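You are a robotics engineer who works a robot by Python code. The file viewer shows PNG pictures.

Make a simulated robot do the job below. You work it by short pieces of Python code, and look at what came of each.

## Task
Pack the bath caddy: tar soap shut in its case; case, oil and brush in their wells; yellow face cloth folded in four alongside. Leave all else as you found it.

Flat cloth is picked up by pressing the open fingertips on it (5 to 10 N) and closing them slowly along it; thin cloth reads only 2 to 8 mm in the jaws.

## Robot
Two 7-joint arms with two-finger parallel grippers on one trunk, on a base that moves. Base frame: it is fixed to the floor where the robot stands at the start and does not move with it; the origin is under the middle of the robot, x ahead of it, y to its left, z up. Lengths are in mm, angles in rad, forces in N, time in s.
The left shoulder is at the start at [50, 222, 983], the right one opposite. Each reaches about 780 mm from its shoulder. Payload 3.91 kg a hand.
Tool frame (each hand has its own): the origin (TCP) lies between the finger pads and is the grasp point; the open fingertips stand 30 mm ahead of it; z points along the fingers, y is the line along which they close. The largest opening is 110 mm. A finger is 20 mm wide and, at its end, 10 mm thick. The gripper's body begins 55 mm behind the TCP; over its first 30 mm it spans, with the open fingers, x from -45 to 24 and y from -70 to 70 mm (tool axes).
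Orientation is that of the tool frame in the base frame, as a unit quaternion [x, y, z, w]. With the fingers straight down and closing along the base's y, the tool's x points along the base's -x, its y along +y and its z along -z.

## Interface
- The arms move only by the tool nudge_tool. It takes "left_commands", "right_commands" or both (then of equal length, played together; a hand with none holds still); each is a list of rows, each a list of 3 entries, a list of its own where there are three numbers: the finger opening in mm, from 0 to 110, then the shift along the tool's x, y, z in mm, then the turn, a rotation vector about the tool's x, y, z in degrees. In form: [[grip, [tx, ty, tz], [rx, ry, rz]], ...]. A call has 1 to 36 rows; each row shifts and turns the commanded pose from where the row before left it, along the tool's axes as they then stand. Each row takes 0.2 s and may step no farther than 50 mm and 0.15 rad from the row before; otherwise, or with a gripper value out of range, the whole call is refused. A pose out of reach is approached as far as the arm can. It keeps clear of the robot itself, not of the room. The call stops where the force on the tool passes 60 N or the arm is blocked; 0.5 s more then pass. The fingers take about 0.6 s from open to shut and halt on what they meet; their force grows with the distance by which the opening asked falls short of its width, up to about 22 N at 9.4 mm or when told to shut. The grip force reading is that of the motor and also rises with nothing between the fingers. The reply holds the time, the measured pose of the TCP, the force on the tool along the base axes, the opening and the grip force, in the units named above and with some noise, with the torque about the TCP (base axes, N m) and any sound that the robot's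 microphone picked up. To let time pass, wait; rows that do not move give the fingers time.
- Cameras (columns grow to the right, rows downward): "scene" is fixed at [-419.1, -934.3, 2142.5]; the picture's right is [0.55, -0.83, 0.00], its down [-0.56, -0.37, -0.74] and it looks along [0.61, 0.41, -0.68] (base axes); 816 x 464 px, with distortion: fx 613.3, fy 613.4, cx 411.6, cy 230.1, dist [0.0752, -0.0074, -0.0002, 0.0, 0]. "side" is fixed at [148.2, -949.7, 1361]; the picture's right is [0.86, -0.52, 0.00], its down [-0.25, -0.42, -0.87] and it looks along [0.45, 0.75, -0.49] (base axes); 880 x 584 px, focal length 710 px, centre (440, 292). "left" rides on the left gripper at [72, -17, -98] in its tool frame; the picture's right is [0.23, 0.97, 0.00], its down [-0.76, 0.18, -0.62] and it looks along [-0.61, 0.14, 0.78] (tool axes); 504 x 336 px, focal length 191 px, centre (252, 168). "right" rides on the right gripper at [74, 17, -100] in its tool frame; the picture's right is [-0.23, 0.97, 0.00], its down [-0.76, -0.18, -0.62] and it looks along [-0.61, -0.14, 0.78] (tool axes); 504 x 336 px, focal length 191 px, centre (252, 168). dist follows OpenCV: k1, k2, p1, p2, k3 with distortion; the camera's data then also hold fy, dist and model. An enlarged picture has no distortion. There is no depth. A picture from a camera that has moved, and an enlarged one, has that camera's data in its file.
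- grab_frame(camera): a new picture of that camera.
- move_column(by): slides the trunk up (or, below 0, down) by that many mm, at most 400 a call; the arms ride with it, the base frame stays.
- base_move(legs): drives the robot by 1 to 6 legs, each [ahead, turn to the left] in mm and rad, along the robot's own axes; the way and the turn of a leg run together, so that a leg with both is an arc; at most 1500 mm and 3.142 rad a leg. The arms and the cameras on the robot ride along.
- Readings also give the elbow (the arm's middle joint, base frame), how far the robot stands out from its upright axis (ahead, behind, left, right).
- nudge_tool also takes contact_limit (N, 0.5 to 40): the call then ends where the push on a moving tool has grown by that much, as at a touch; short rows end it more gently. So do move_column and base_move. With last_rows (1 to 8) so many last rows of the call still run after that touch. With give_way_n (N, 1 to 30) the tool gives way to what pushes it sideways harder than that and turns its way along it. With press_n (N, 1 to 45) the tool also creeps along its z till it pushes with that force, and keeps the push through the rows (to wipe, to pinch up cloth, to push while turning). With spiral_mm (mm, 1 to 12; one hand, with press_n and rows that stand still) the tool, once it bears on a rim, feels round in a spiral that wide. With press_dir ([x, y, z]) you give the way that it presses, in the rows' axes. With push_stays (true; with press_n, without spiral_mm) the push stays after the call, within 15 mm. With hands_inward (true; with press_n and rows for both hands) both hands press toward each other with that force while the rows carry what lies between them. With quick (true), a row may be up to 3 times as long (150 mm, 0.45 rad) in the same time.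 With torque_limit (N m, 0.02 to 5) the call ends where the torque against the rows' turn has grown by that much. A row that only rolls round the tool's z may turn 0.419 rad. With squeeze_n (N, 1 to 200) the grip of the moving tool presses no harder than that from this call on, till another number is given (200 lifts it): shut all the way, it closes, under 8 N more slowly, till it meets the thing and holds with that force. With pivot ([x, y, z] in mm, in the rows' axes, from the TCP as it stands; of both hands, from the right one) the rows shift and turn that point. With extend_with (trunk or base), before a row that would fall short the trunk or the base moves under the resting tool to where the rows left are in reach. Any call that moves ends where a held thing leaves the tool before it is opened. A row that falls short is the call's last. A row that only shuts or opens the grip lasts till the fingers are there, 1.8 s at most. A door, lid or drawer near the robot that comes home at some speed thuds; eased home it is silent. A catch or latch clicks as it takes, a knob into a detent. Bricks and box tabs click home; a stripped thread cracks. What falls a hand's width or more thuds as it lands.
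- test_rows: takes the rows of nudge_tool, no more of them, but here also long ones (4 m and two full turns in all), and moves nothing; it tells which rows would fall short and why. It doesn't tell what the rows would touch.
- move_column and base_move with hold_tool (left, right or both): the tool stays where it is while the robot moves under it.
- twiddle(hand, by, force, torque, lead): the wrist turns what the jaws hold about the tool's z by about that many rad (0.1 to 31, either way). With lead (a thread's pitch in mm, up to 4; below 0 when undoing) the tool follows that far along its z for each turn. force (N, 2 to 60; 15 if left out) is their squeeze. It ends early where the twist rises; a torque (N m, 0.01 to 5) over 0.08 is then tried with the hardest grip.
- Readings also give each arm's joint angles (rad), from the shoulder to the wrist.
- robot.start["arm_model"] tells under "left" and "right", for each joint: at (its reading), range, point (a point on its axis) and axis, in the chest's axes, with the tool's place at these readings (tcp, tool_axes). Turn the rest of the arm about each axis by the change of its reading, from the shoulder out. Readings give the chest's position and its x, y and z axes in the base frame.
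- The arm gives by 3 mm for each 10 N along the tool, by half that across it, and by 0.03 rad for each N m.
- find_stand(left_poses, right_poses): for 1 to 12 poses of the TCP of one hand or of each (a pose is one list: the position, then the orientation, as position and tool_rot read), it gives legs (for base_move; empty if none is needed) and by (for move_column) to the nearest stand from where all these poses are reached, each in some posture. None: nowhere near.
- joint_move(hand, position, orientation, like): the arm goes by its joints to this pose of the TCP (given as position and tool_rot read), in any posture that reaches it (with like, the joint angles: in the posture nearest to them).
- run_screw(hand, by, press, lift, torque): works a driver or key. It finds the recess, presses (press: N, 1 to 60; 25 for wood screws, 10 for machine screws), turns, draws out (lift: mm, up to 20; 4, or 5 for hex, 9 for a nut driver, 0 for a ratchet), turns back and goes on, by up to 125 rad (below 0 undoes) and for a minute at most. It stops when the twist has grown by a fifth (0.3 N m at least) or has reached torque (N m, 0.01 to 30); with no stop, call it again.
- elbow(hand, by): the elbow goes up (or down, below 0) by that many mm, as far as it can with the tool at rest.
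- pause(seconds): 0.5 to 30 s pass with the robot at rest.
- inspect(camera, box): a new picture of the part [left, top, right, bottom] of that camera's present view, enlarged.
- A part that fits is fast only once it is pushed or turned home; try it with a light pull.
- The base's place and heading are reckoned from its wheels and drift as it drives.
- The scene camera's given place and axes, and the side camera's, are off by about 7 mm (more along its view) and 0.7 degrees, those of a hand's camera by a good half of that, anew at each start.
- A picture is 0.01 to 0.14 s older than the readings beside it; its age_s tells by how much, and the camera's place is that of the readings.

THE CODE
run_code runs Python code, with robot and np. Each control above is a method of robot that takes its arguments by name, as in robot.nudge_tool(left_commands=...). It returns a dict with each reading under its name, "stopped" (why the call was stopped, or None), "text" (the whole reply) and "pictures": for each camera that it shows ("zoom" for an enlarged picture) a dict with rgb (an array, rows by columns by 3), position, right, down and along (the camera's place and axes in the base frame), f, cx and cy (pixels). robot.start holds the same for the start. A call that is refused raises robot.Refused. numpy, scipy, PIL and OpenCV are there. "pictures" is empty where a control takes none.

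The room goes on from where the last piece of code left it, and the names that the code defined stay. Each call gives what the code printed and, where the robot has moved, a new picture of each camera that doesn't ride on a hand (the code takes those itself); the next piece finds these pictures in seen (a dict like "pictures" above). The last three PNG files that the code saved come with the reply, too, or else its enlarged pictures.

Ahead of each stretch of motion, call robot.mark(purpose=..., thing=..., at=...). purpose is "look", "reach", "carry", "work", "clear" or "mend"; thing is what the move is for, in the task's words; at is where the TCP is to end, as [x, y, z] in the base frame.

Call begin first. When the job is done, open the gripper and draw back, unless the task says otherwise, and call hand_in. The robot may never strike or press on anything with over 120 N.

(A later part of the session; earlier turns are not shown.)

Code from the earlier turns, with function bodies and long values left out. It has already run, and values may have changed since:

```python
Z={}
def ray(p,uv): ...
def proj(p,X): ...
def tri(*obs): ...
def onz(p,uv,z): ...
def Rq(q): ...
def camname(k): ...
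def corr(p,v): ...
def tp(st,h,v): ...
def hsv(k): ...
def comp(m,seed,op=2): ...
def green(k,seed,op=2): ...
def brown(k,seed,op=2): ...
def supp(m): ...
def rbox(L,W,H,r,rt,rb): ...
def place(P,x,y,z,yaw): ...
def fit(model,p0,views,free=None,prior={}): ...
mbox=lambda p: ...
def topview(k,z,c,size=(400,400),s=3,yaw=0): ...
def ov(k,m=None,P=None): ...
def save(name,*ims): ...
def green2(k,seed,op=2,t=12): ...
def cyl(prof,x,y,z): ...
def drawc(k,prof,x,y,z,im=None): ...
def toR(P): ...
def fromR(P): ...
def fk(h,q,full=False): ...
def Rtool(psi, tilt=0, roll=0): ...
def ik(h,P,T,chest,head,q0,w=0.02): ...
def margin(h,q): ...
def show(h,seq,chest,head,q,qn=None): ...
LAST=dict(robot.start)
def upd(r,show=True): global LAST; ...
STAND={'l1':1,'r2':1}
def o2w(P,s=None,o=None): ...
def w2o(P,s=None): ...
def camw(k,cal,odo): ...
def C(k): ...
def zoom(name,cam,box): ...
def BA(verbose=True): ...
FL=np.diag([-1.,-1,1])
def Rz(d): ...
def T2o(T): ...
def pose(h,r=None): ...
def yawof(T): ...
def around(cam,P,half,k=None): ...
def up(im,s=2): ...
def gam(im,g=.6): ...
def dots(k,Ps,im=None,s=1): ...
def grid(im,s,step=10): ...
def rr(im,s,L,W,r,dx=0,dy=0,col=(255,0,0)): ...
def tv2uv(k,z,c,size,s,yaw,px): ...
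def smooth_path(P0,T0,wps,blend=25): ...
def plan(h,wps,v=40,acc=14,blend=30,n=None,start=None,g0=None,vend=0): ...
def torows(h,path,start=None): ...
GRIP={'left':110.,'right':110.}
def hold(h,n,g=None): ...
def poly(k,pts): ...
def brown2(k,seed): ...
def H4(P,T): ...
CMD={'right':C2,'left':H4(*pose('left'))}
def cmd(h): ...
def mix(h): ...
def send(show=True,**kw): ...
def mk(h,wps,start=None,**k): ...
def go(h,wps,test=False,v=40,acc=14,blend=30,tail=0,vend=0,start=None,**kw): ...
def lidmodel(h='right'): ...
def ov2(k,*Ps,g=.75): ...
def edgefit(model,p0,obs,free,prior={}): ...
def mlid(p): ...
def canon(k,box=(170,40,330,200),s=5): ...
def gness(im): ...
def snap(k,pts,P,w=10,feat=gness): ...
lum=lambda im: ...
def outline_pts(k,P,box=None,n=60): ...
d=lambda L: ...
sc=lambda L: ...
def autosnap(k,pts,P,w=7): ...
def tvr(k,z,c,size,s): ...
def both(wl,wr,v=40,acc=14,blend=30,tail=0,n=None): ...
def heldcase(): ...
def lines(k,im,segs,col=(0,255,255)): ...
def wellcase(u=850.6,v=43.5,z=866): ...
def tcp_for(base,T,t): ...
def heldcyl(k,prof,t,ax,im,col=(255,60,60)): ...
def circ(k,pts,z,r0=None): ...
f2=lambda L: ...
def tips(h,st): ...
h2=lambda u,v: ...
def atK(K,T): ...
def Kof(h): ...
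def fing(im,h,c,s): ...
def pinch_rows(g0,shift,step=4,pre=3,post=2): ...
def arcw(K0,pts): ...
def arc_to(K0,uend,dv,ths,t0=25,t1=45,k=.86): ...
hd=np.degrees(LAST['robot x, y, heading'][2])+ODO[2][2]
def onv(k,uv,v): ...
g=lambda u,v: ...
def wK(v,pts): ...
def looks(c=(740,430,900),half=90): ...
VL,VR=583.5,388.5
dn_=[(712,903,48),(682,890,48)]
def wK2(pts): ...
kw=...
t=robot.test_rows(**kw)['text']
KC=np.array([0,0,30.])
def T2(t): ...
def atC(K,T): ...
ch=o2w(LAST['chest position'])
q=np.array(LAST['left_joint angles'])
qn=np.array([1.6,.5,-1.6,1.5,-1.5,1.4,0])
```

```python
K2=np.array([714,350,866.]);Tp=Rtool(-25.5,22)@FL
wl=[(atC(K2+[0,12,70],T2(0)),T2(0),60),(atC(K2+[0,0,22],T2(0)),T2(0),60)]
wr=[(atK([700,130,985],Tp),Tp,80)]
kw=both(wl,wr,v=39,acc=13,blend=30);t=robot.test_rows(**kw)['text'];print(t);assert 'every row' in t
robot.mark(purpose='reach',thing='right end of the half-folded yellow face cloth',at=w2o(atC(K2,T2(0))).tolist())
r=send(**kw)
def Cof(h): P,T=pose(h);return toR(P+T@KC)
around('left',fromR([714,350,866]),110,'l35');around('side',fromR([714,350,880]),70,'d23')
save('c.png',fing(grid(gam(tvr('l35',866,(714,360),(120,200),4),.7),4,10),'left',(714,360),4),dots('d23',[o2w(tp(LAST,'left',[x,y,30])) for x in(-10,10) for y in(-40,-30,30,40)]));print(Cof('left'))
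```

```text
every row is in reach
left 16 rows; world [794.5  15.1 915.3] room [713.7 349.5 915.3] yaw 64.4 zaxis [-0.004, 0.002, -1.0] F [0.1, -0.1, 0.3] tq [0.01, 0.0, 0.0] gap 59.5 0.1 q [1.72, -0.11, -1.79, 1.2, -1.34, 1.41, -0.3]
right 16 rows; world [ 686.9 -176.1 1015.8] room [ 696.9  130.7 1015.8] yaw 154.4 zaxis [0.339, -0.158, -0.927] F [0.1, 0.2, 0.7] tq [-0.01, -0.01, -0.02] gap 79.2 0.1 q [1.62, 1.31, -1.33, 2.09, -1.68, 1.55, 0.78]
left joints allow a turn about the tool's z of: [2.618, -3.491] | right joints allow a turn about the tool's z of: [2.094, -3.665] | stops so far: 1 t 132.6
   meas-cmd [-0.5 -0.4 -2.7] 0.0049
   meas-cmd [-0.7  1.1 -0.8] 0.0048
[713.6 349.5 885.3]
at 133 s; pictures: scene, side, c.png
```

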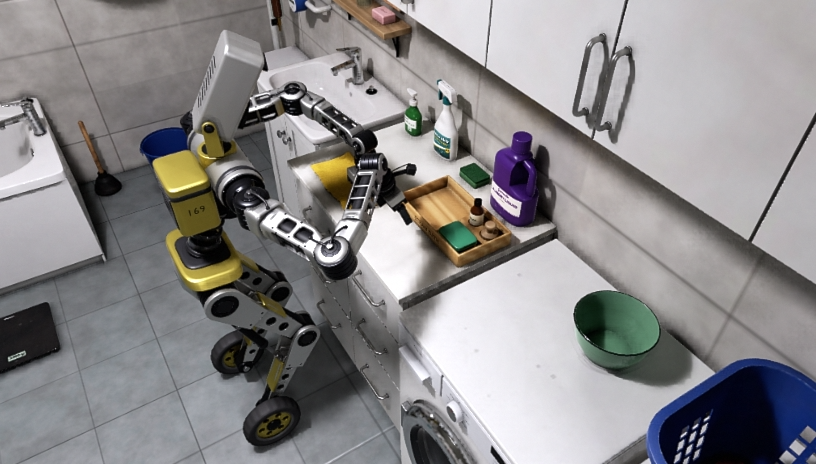

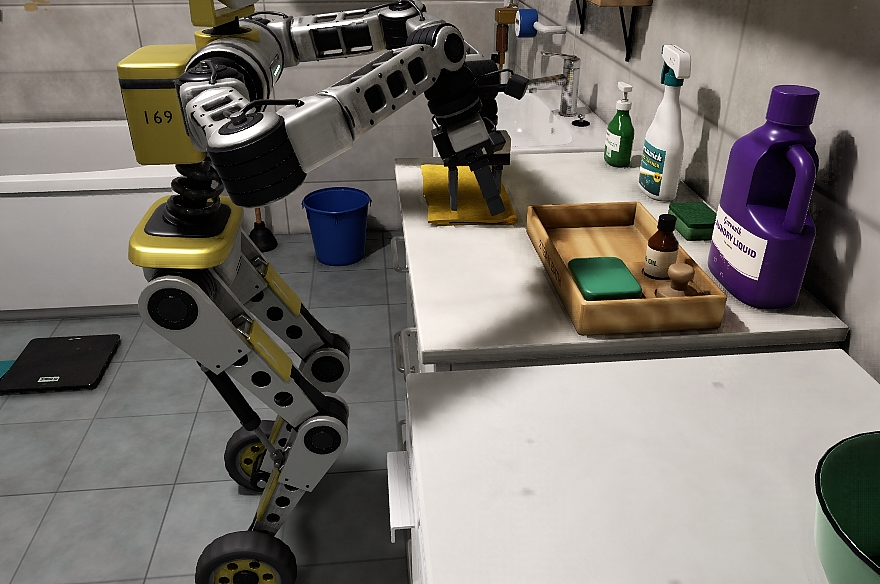

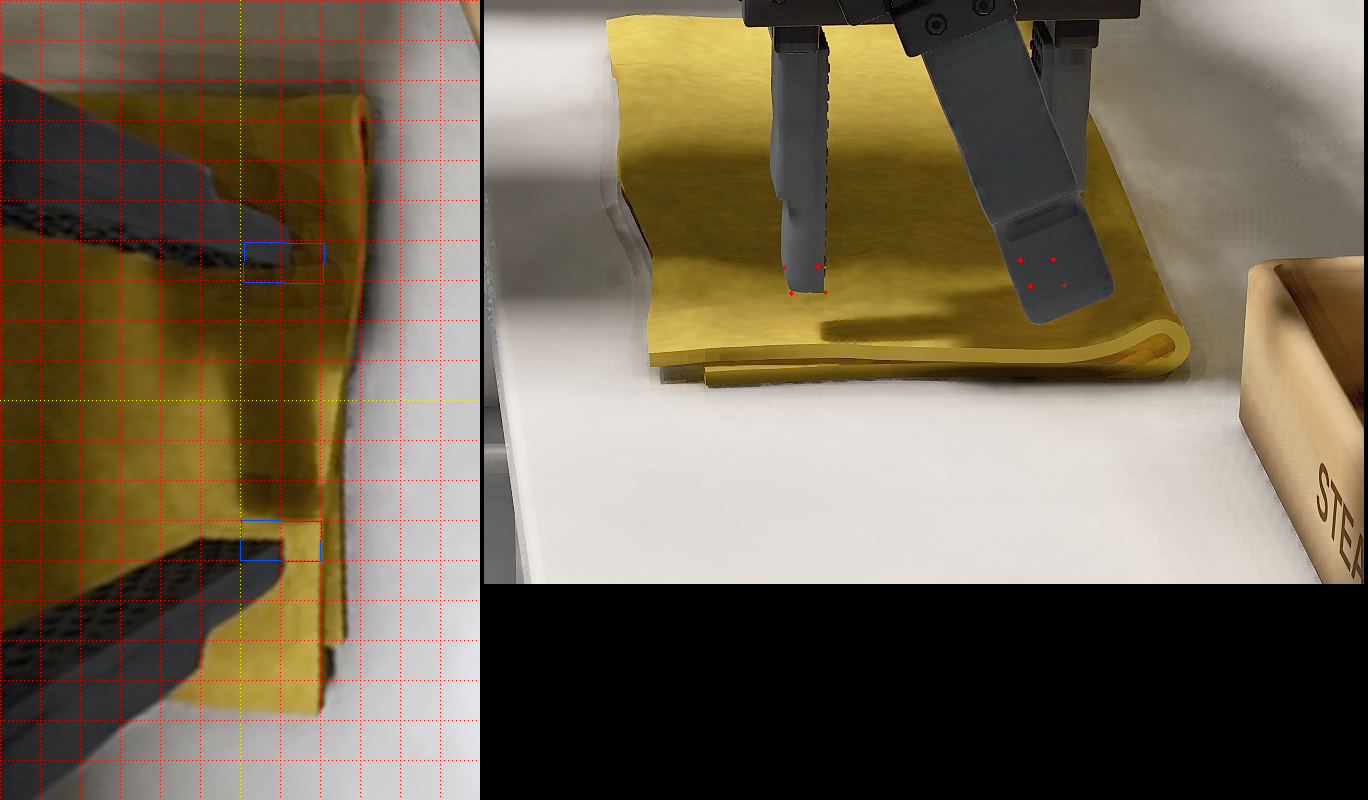

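```python
K2=np.array([714,353,866.])
r=go('left',[(atC(K2+[0,0,3],T2(0)),T2(0),60)],start=mix('left'),v=8,acc=4,contact_limit=5);print(Cof('left'))
robot.mark(purpose='work',thing='pinch up both layers of the yellow face cloth',at=w2o(atC(K2,T2(0))).tolist())
r=send(left_commands=pinch_rows(60,[0,0,0],step=5,pre=3,post=2),press_n=9);print(Cof('left'))
around('left',fromR([714,350,870]),90,'l35');around('side',fromR([714,350,880]),70,'d23')
save('c.png',up(gam(Z['l35']['rgb'],.7),1.7),gam(Z['d23']['rgb'],.6))
```

```text
left 4 rows; world [796.1  18.3 901.3] room [713.8 353.  901.3] yaw 64.4 zaxis [-0.004, 0.002, -1.0] F [-0.5, -0.6, -0.2] tq [0.02, -0.05, 0.03] gap 59.5 0.1 q [1.7, -0.1, -1.81, 1.22, -1.36, 1.38, -0.3]
left joints allow a turn about the tool's z of: [2.618, -3.491] | stops so far: 1 t 133.9
   meas-cmd [-0.7 -0.2 -0.4] 0.0049
[713.6 353.1 871.3]
left 17 rows; world [796.   18.2 896.8] room [713.7 352.9 896.8] yaw 64.6 zaxis [0.001, -0.009, -1.0] F [0.7, 0.0, 8.5] tq [-0.07, 0.0, 0.0] gap 10.4 21.3 q [1.69, -0.1, -1.82, 1.23, -1.37, 1.36, -0.29]
left_mean force: [0.09, 0.22, 7.91] | right_mean force: [-0.04, -0.08, -0.01] | left joints allow a turn about the tool's z of: [2.618, -3.316] | stops so far: 1 t 137.6
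[713.9 352.7 866.8]
at 138 s; pictures: scene, side, c.png
```

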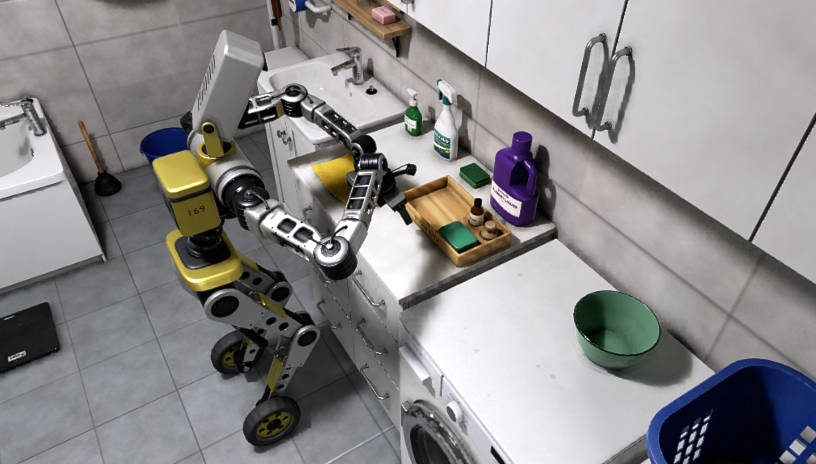

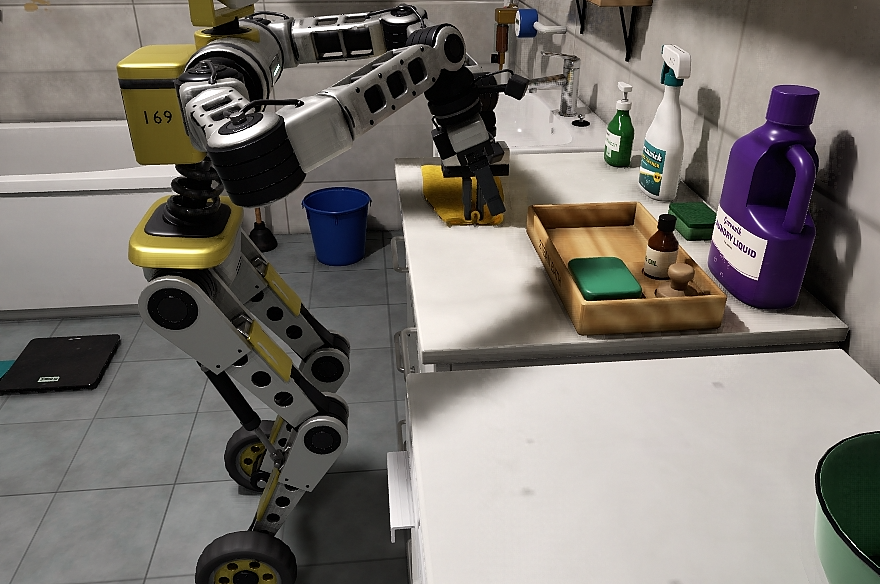

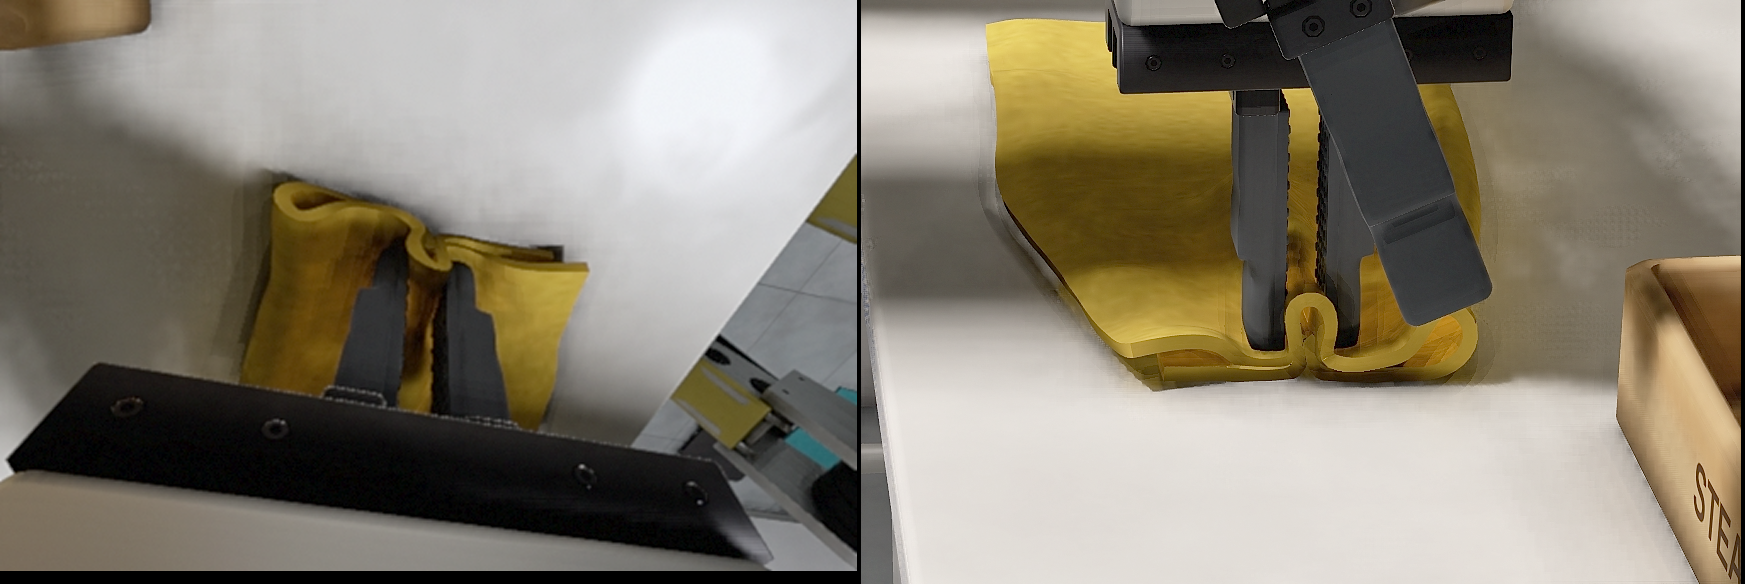

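```python
P,T=pose('left');CMD['left']=H4(P-[0,0,4.5],T2(0))
def wC(pts): return [(atC([u,v,z],T2(t)),T2(t),0) for u,v,z,t in pts]
robot.mark(purpose='work',thing='fold the yellow face cloth in four',at=w2o(atC([715,592,895],T2(62))).tolist())
r=go('left',wC([(714,357,888,2),(714,377,918,12),(714,402,942,22)]),v=14,acc=5,blend=12)
def looks2(c=(714,450,900),half=100):
    Z['l33']=robot.grab_frame(camera='left')['pictures']['left'];STAND['l33']=2;Z['r33']=robot.grab_frame(camera='right')['pictures']['right'];STAND['r33']=2
    around('side',fromR(c),half,'d23');around('scene',fromR([714,490,890]),120,'s22')
    im=gam(Z['s22']['rgb'],.8).copy()
    lines('s22',im,[((625,v,858),(605,v,858)) for v in range(350,701,50)]+[((625,v,858),(617,v,858)) for v in range(350,701,10)],(0,90,255))
    save('b.png',up(gam(Z['l33']['rgb'],.8),1.7),up(gam(Z['r33']['rgb'],.8),1.7));save('c.png',gam(Z['d23']['rgb'],.6),im);print(Cof('left'))
looks2()
```

```text
left 12 rows; world [821.9  72.  970. ] room [714.4 412.6 970. ] yaw 64.4 zaxis [-0.159, -0.343, -0.926] F [-0.8, 0.1, -0.8] tq [0.0, -0.05, 0.0] gap 9.9 20.9 q [1.71, 0.35, -1.63, 1.61, -1.31, 1.19, -0.35]
left joints allow a turn about the tool's z of: [2.618, -4.014] | stops so far: 1 t 140.6
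   meas-cmd [ 0.  -0.7  0.2] 0.0065
[714.4 401.3 942.2]
at 141 s; pictures: scene, side, b.png, c.png
```

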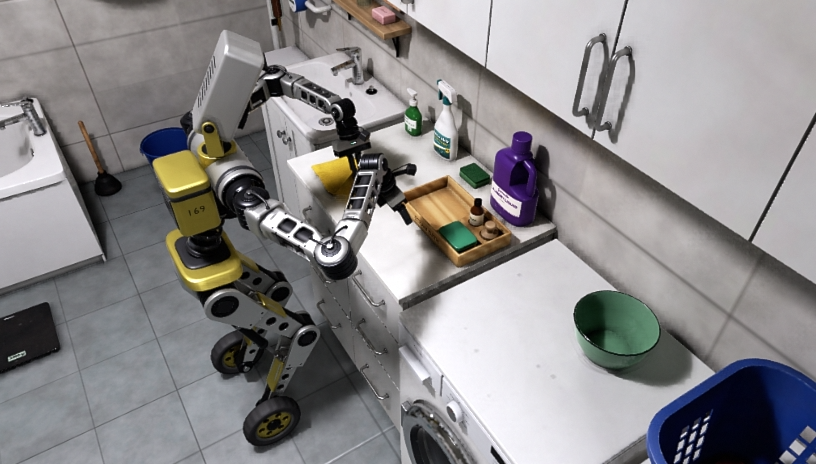

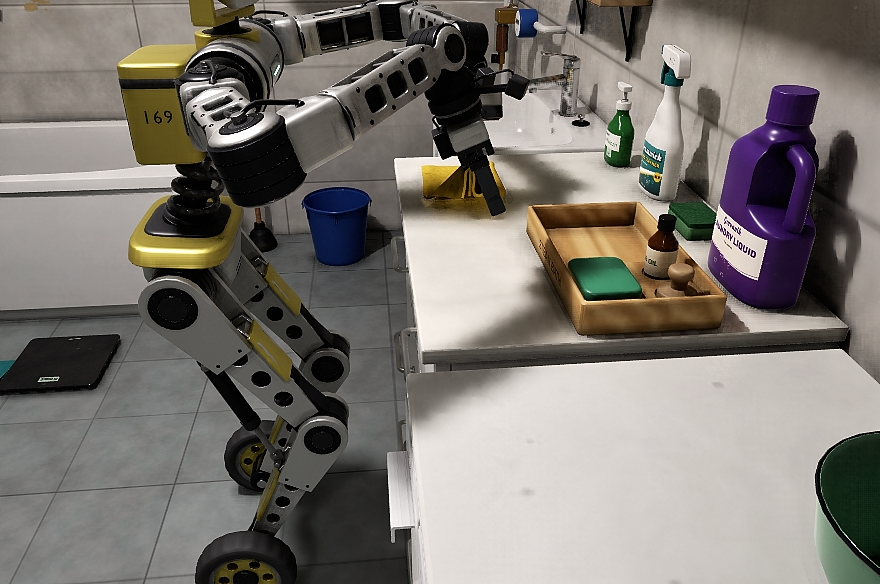

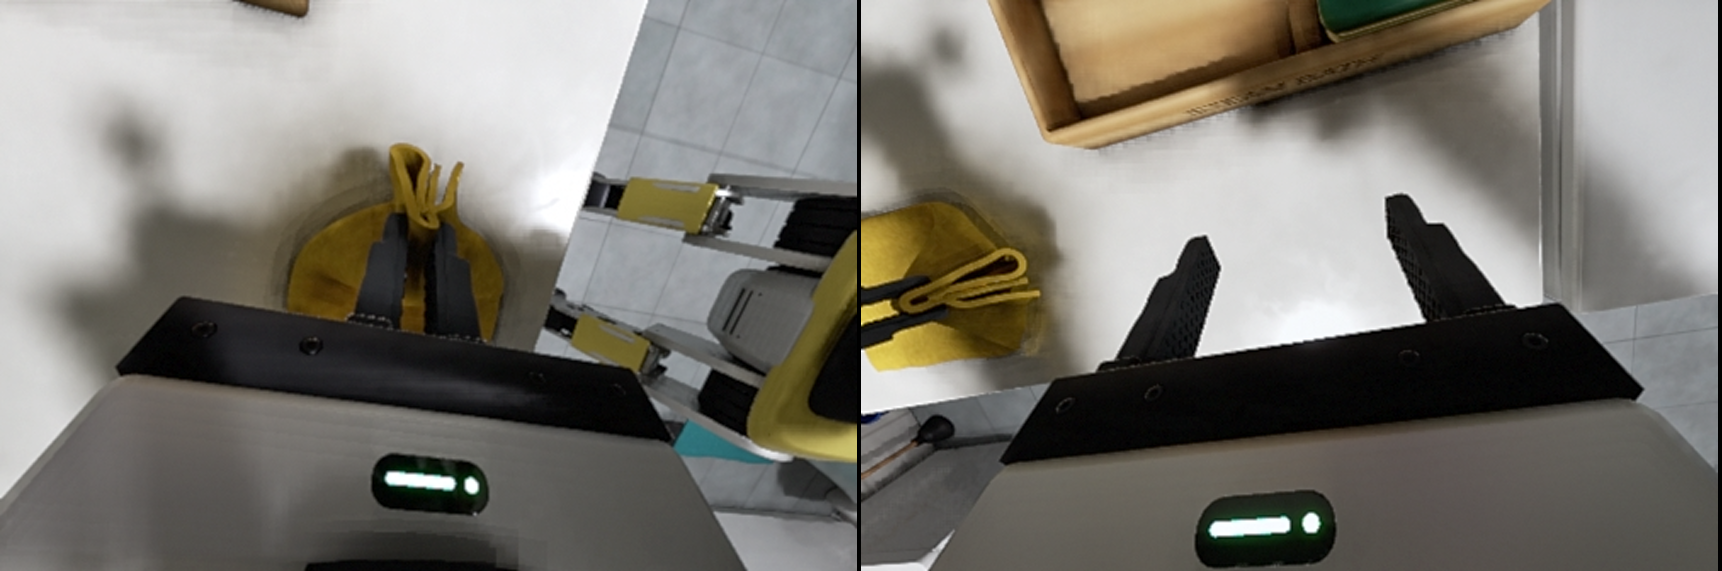

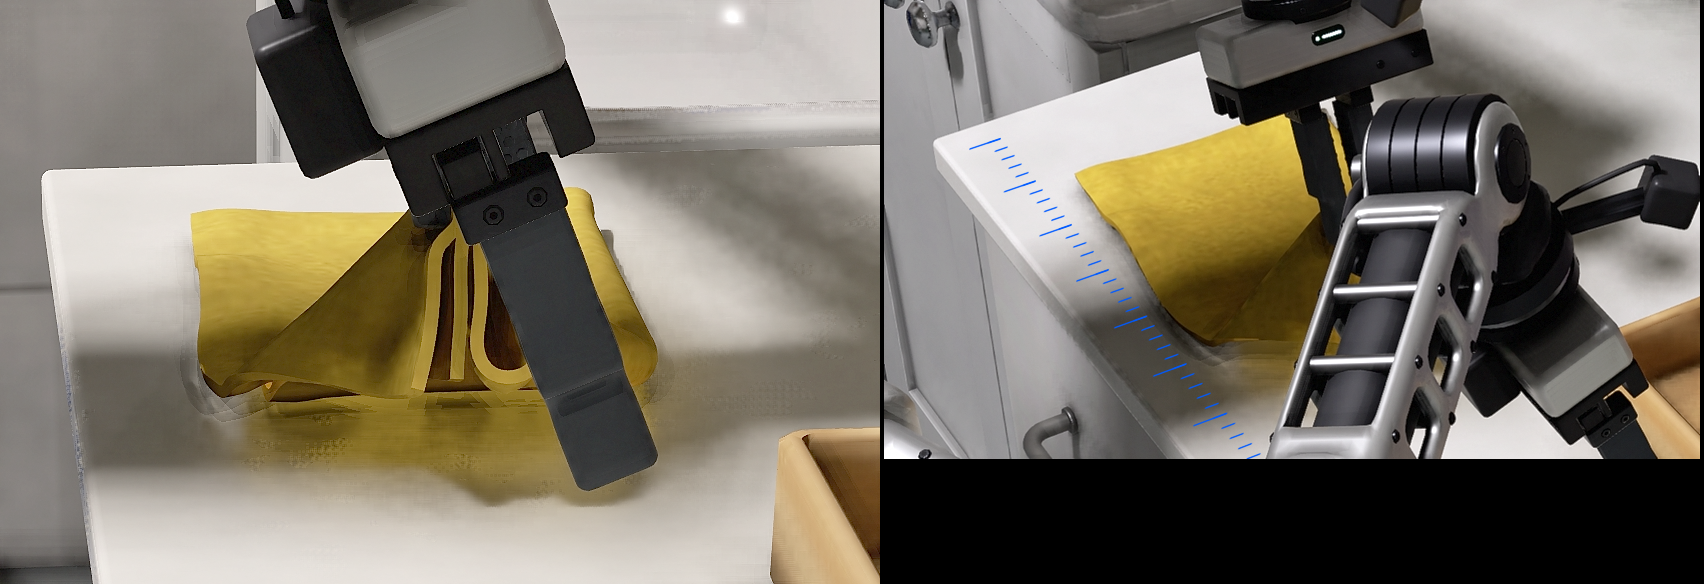

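```python
print('sink rim',toR(tri((C('s3'),(178,85)),(C('d3'),(222,152)))[0]))
q=np.array(LAST['left_joint angles'])
_=show('left',[(n,toR(atC(K,T2(t))),T2(t)) for n,K,t in(('a',[714,430,970],45),('apex',[714,478,988],66),('b',[714,550,935],75),('end',[714,595,895],75))],ch,hd,q,q)
r=go('left',wC([(714,432,968,45),(714,480,988,66)]),v=24,acc=8,blend=15)
looks2((714,490,920),110)
```

```text
sink rim [723.  774.2 854.9]
a [1.53, 0.66, -1.47, 1.78, -1.19, 0.96, -0.57] err 0.0 m 0.74 elbow [ 571.3  834.6 1101.9]
apex [1.24, 0.89, -1.24, 1.81, -0.87, 0.87, -1.0] err 0.0 m 0.7 elbow [ 517.5  886.9 1049.4]
b [0.97, 1.02, -1.16, 1.68, -0.57, 0.97, -1.48] err 0.0 m 0.83 elbow [ 470.5  911.9 1020.2]
end [0.95, 1.07, -1.24, 1.56, -0.47, 1.07, -1.69] err 0.0 m 0.94 elbow [ 458.8  919.  1021.5]
left 12 rows; world [861.5 158.  998.9] room [714.  507.2 998.9] yaw 64.5 zaxis [-0.394, -0.825, -0.404] F [0.8, 0.5, 0.5] tq [-0.01, -0.03, 0.01] gap 9.8 21.1 q [1.23, 0.89, -1.23, 1.8, -0.87, 0.87, -1.01]
left joints allow a turn about the tool's z of: [2.094, -5.061] | stops so far: 1 t 143.5
   meas-cmd [-0.3 -0.1 -1.3] 0.0034
[713.7 479.8 986.8]
at 144 s; pictures: scene, side, b.png, c.png
```

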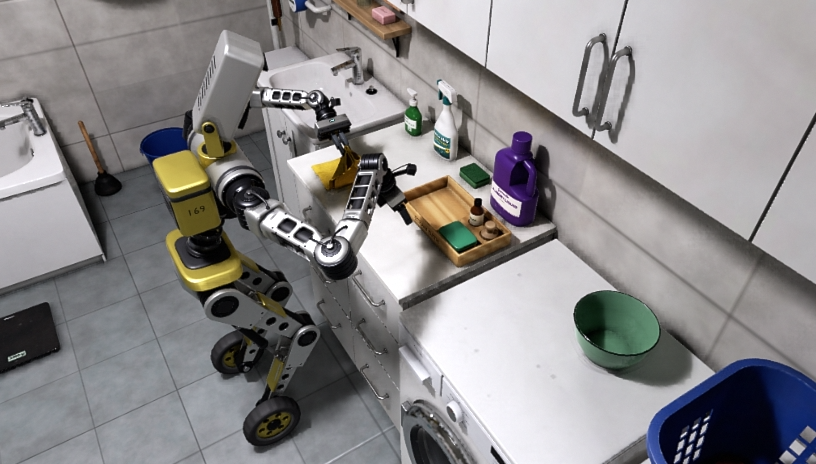

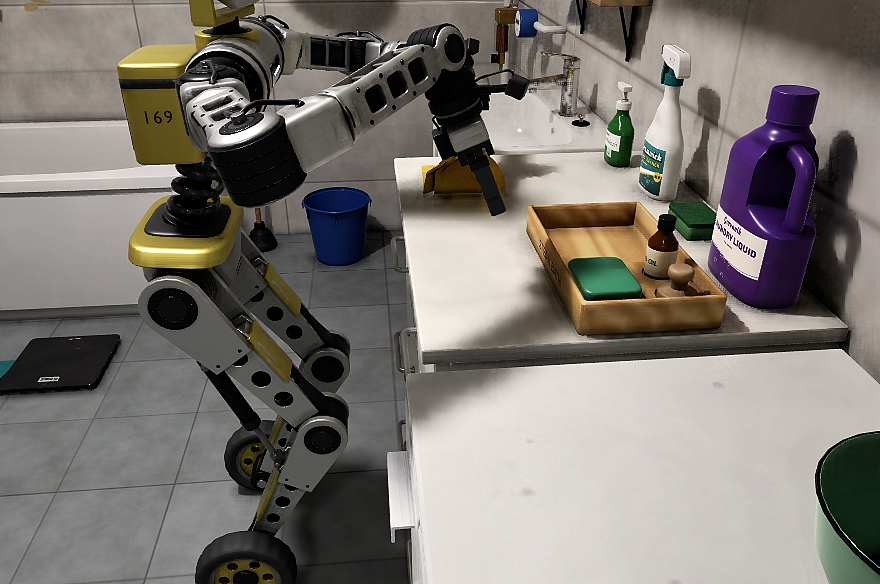

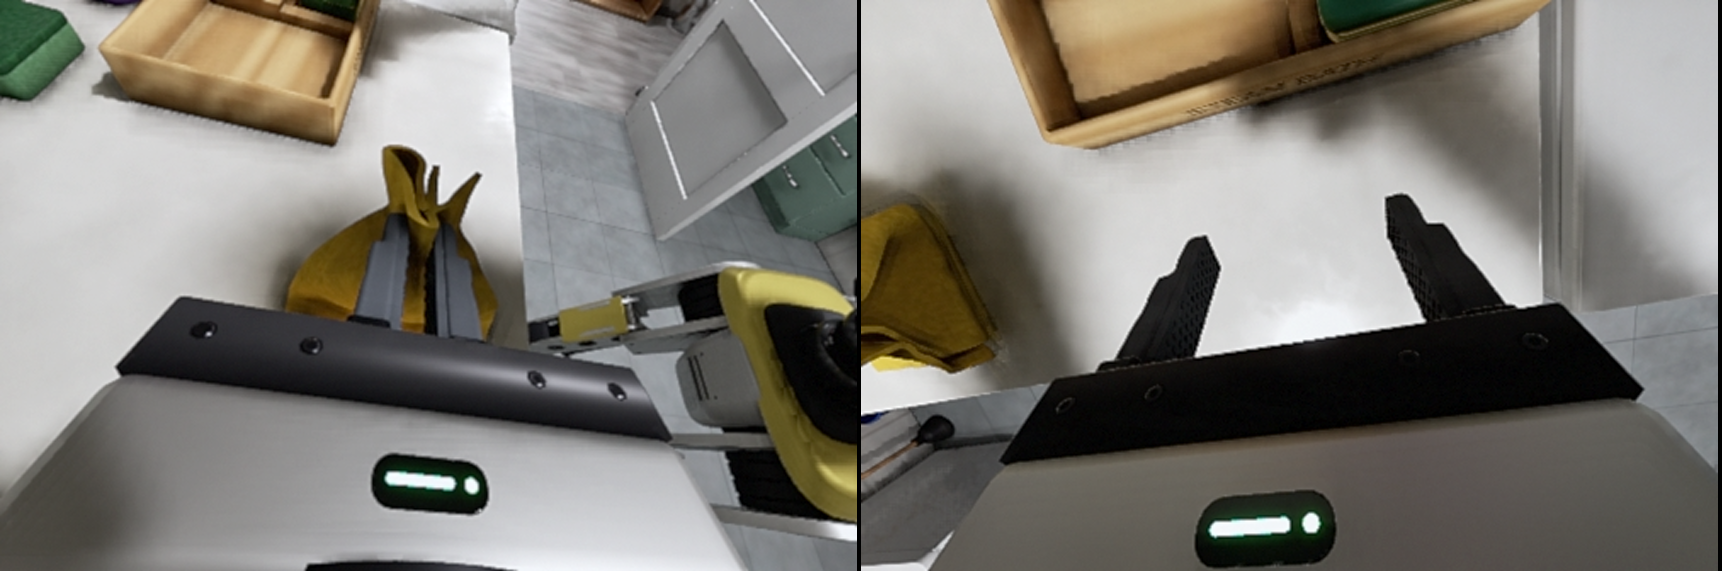

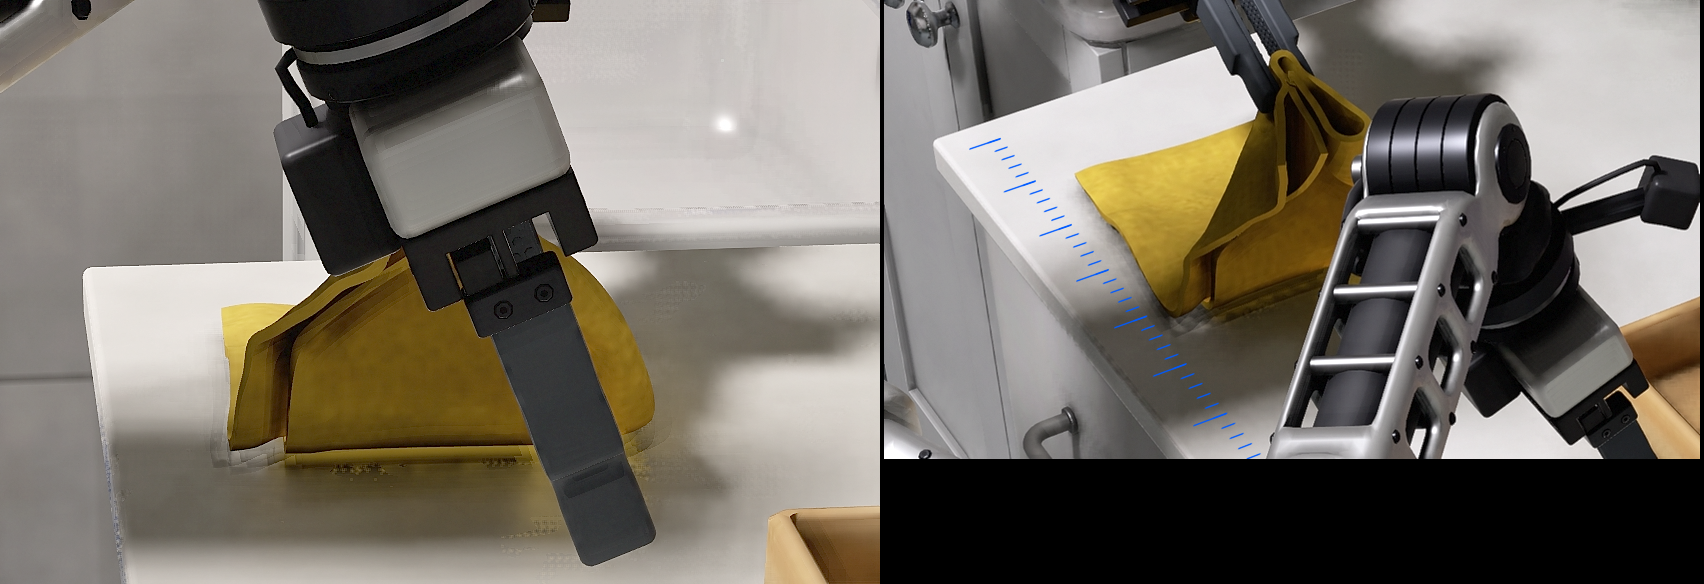

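```python
print('bend',toR(onz(C('s22'),(1172-884,316),866)),toR(onz(C('s22'),(1210-884,304),860)),toR(onz(C('d23'),(290,452),860)),toR(onz(C('d23'),(530,445),860)),'corner',toR(onz(C('s22'),(1076-884,172),866)))
r=go('left',wC([(714,512,967,72),(714,550,932,77)]),v=18,acc=7,blend=15)
looks2((714,520,890),100)
```

```text
bend [633.5 482.6 866. ] [659.4 488.2 860. ] [657.7 487.8 860. ] [748.8 485.8 860. ] corner [645.4 634.7 866. ]
left 8 rows; world [892.9 222.7 938.4] room [715.2 579.2 938.4] yaw 64.4 zaxis [-0.421, -0.878, -0.226] F [-0.2, -0.7, 0.2] tq [-0.01, -0.08, -0.02] gap 9.8 20.9 q [0.91, 1.0, -1.1, 1.66, -0.58, 0.98, -1.5]
left joints allow a turn about the tool's z of: [1.745, -5.236] | stops so far: 1 t 145.6
   meas-cmd [ 0.8 -0.4 -0.3] 0.0023
[714.9 550.  931.6]
at 146 s; pictures: scene, side, b.png, c.png
```

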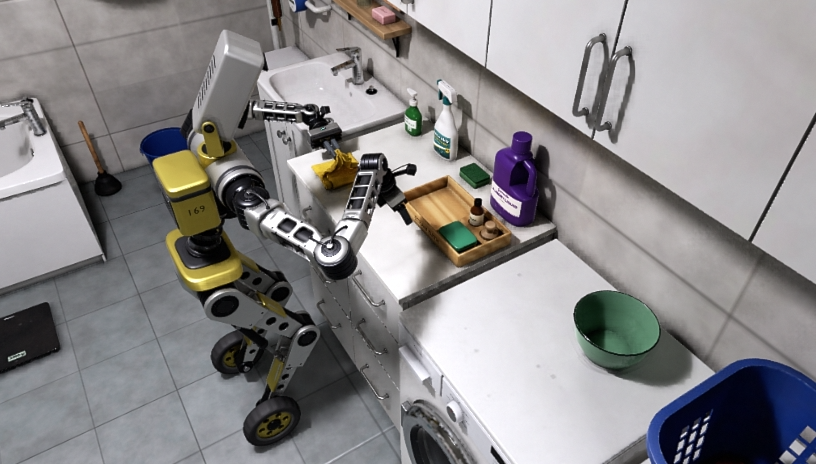

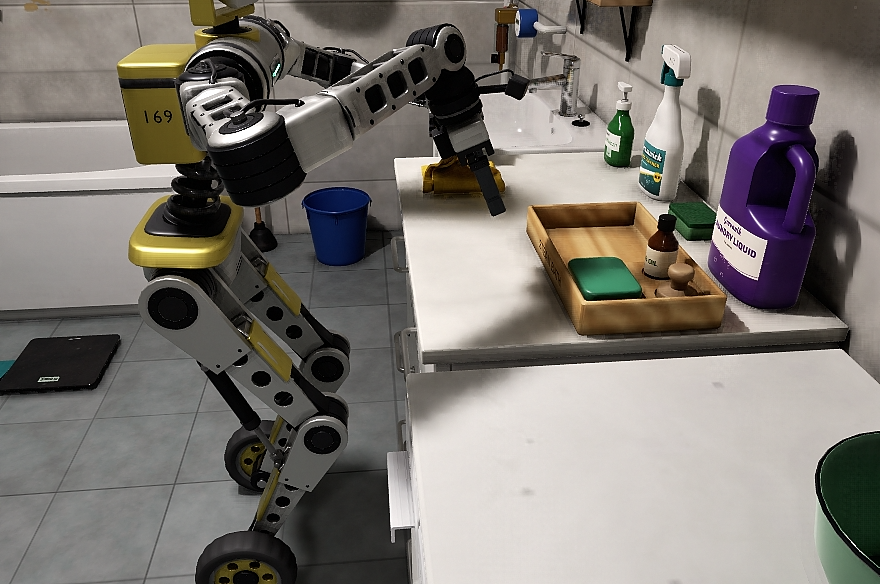

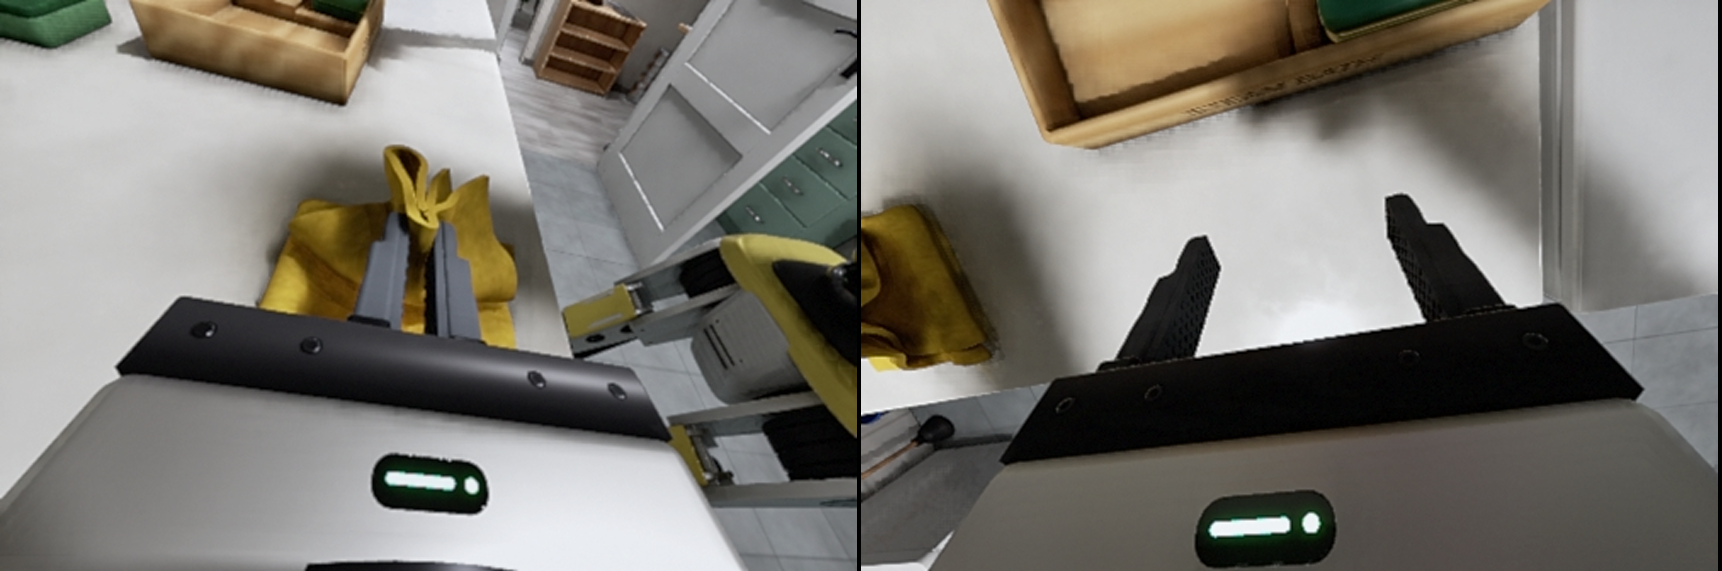

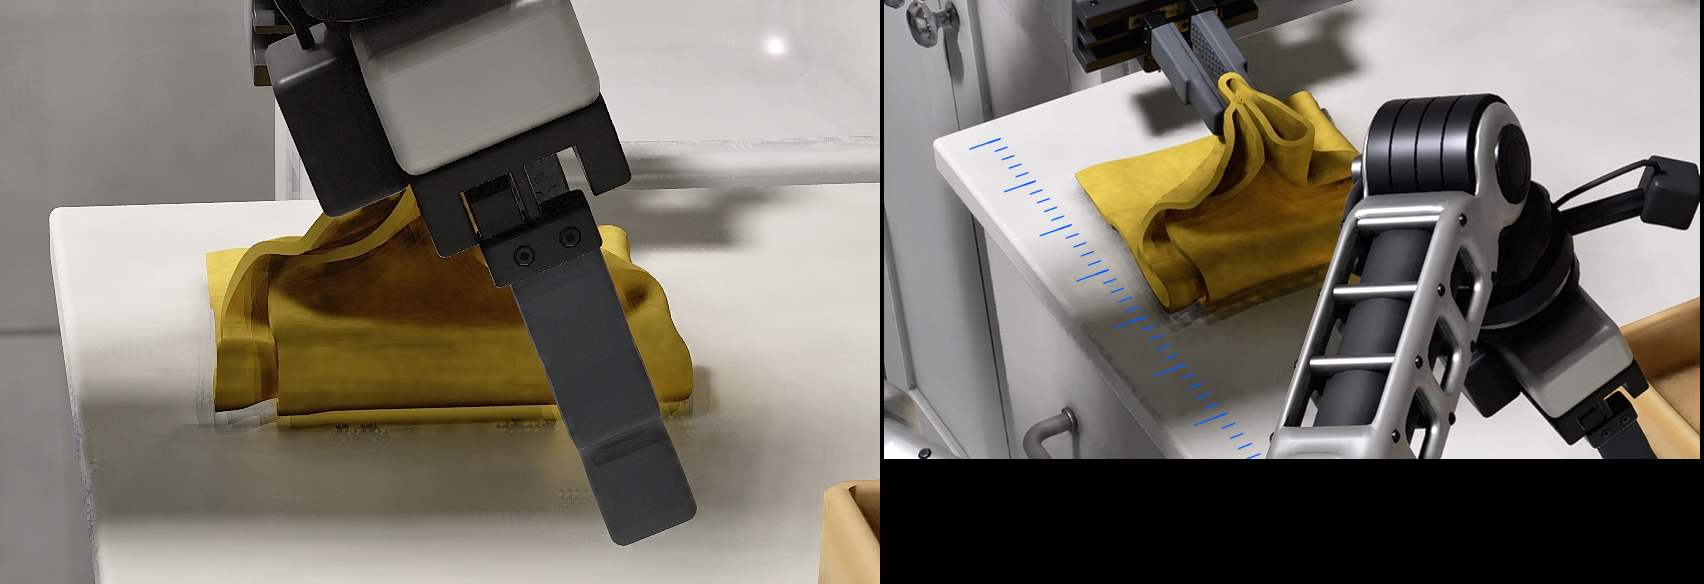

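```python
rows=go('left',wC([(714,588,921,85)]),v=10,acc=5,test=True)
r=send(left_commands=rows)
looks2((714,540,890),100)
print('bend',toR(onz(C('s22'),(1172-884,316),866)))
```

```text
6 every row is in reach
left 6 rows; world [909.5 257.1 923.1] room [715.6 617.4 923.1] yaw 64.2 zaxis [-0.434, -0.897, -0.085] F [-0.7, -0.2, -0.5] tq [0.01, -0.02, 0.0] gap 9.8 21.1 q [0.77, 1.0, -1.01, 1.52, -0.42, 1.14, -1.7]
left joints allow a turn about the tool's z of: [1.745, -5.411] | stops so far: 1 t 147.3
   meas-cmd [ 1.  -1.  -0.5] 0.0064
[715.2 587.5 920.5]
bend [633.5 482.6 866. ]
at 148 s; pictures: scene, side, b.png, c.png
```

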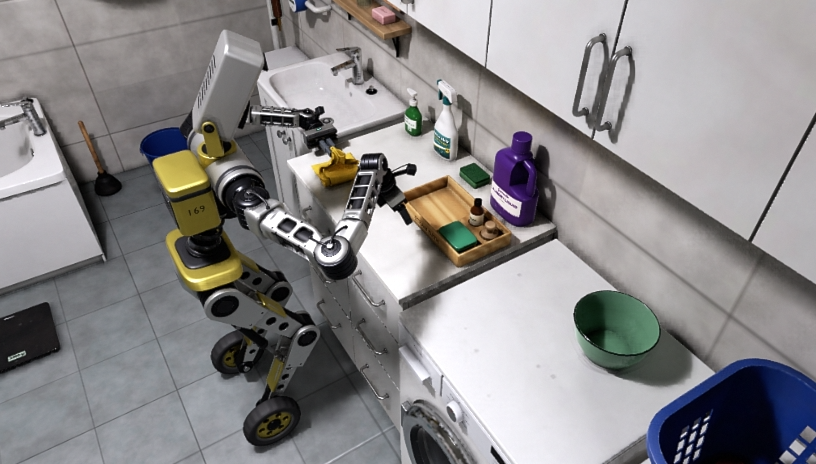

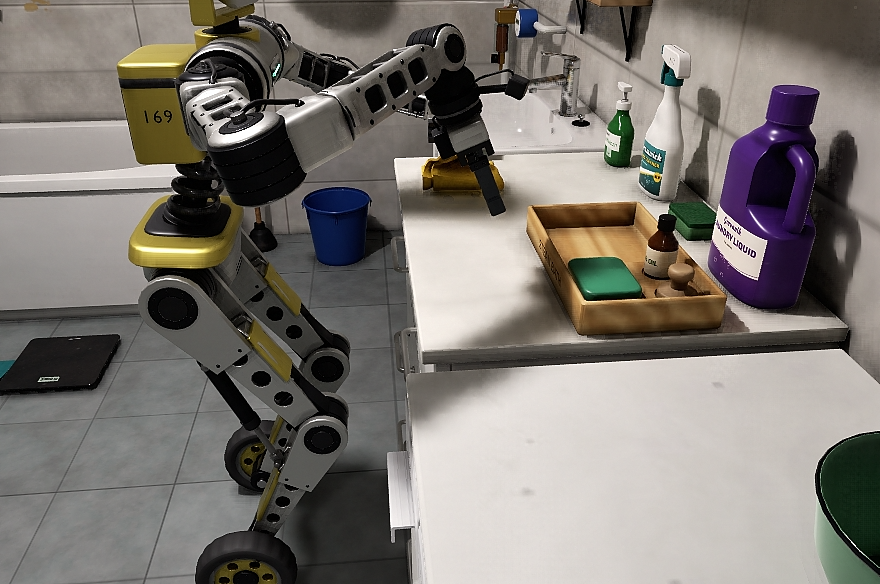

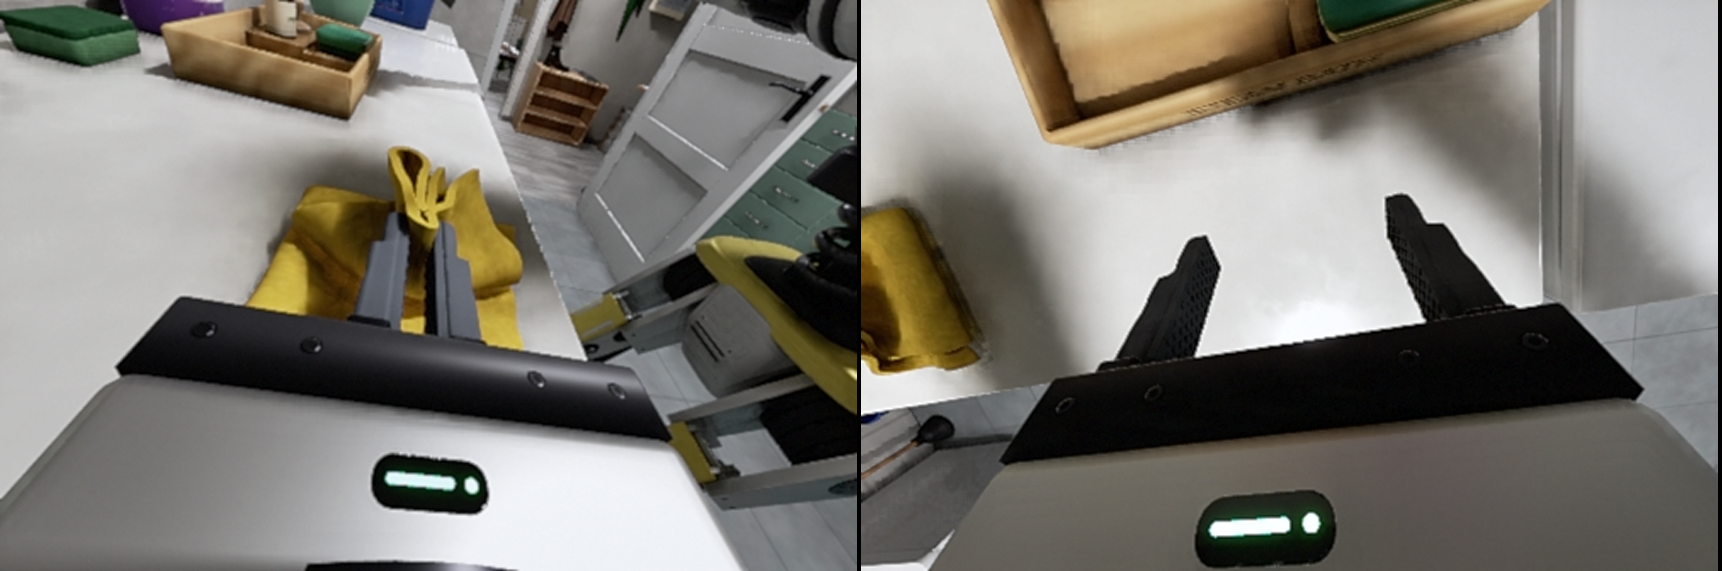

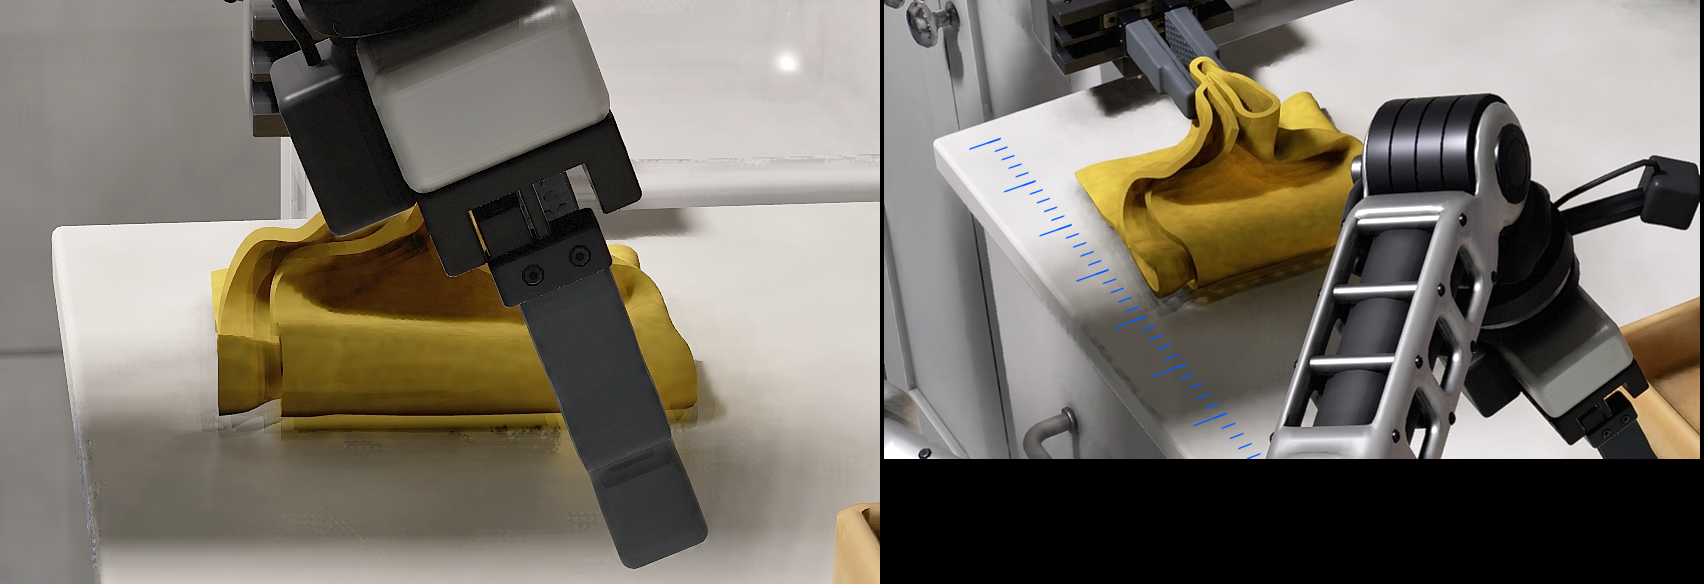

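```python
import inspect as _i
print(Cof('left'), Kof('right'), GRIP)
looks2((715,560,880),150)
```

```text
[715.2 587.5 920.5] [699.4 130.7 983.8] {'left': 0.0, 'right': 80.0}
[715.2 587.5 920.5]
at 148 s; pictures: b.png, c.png
```

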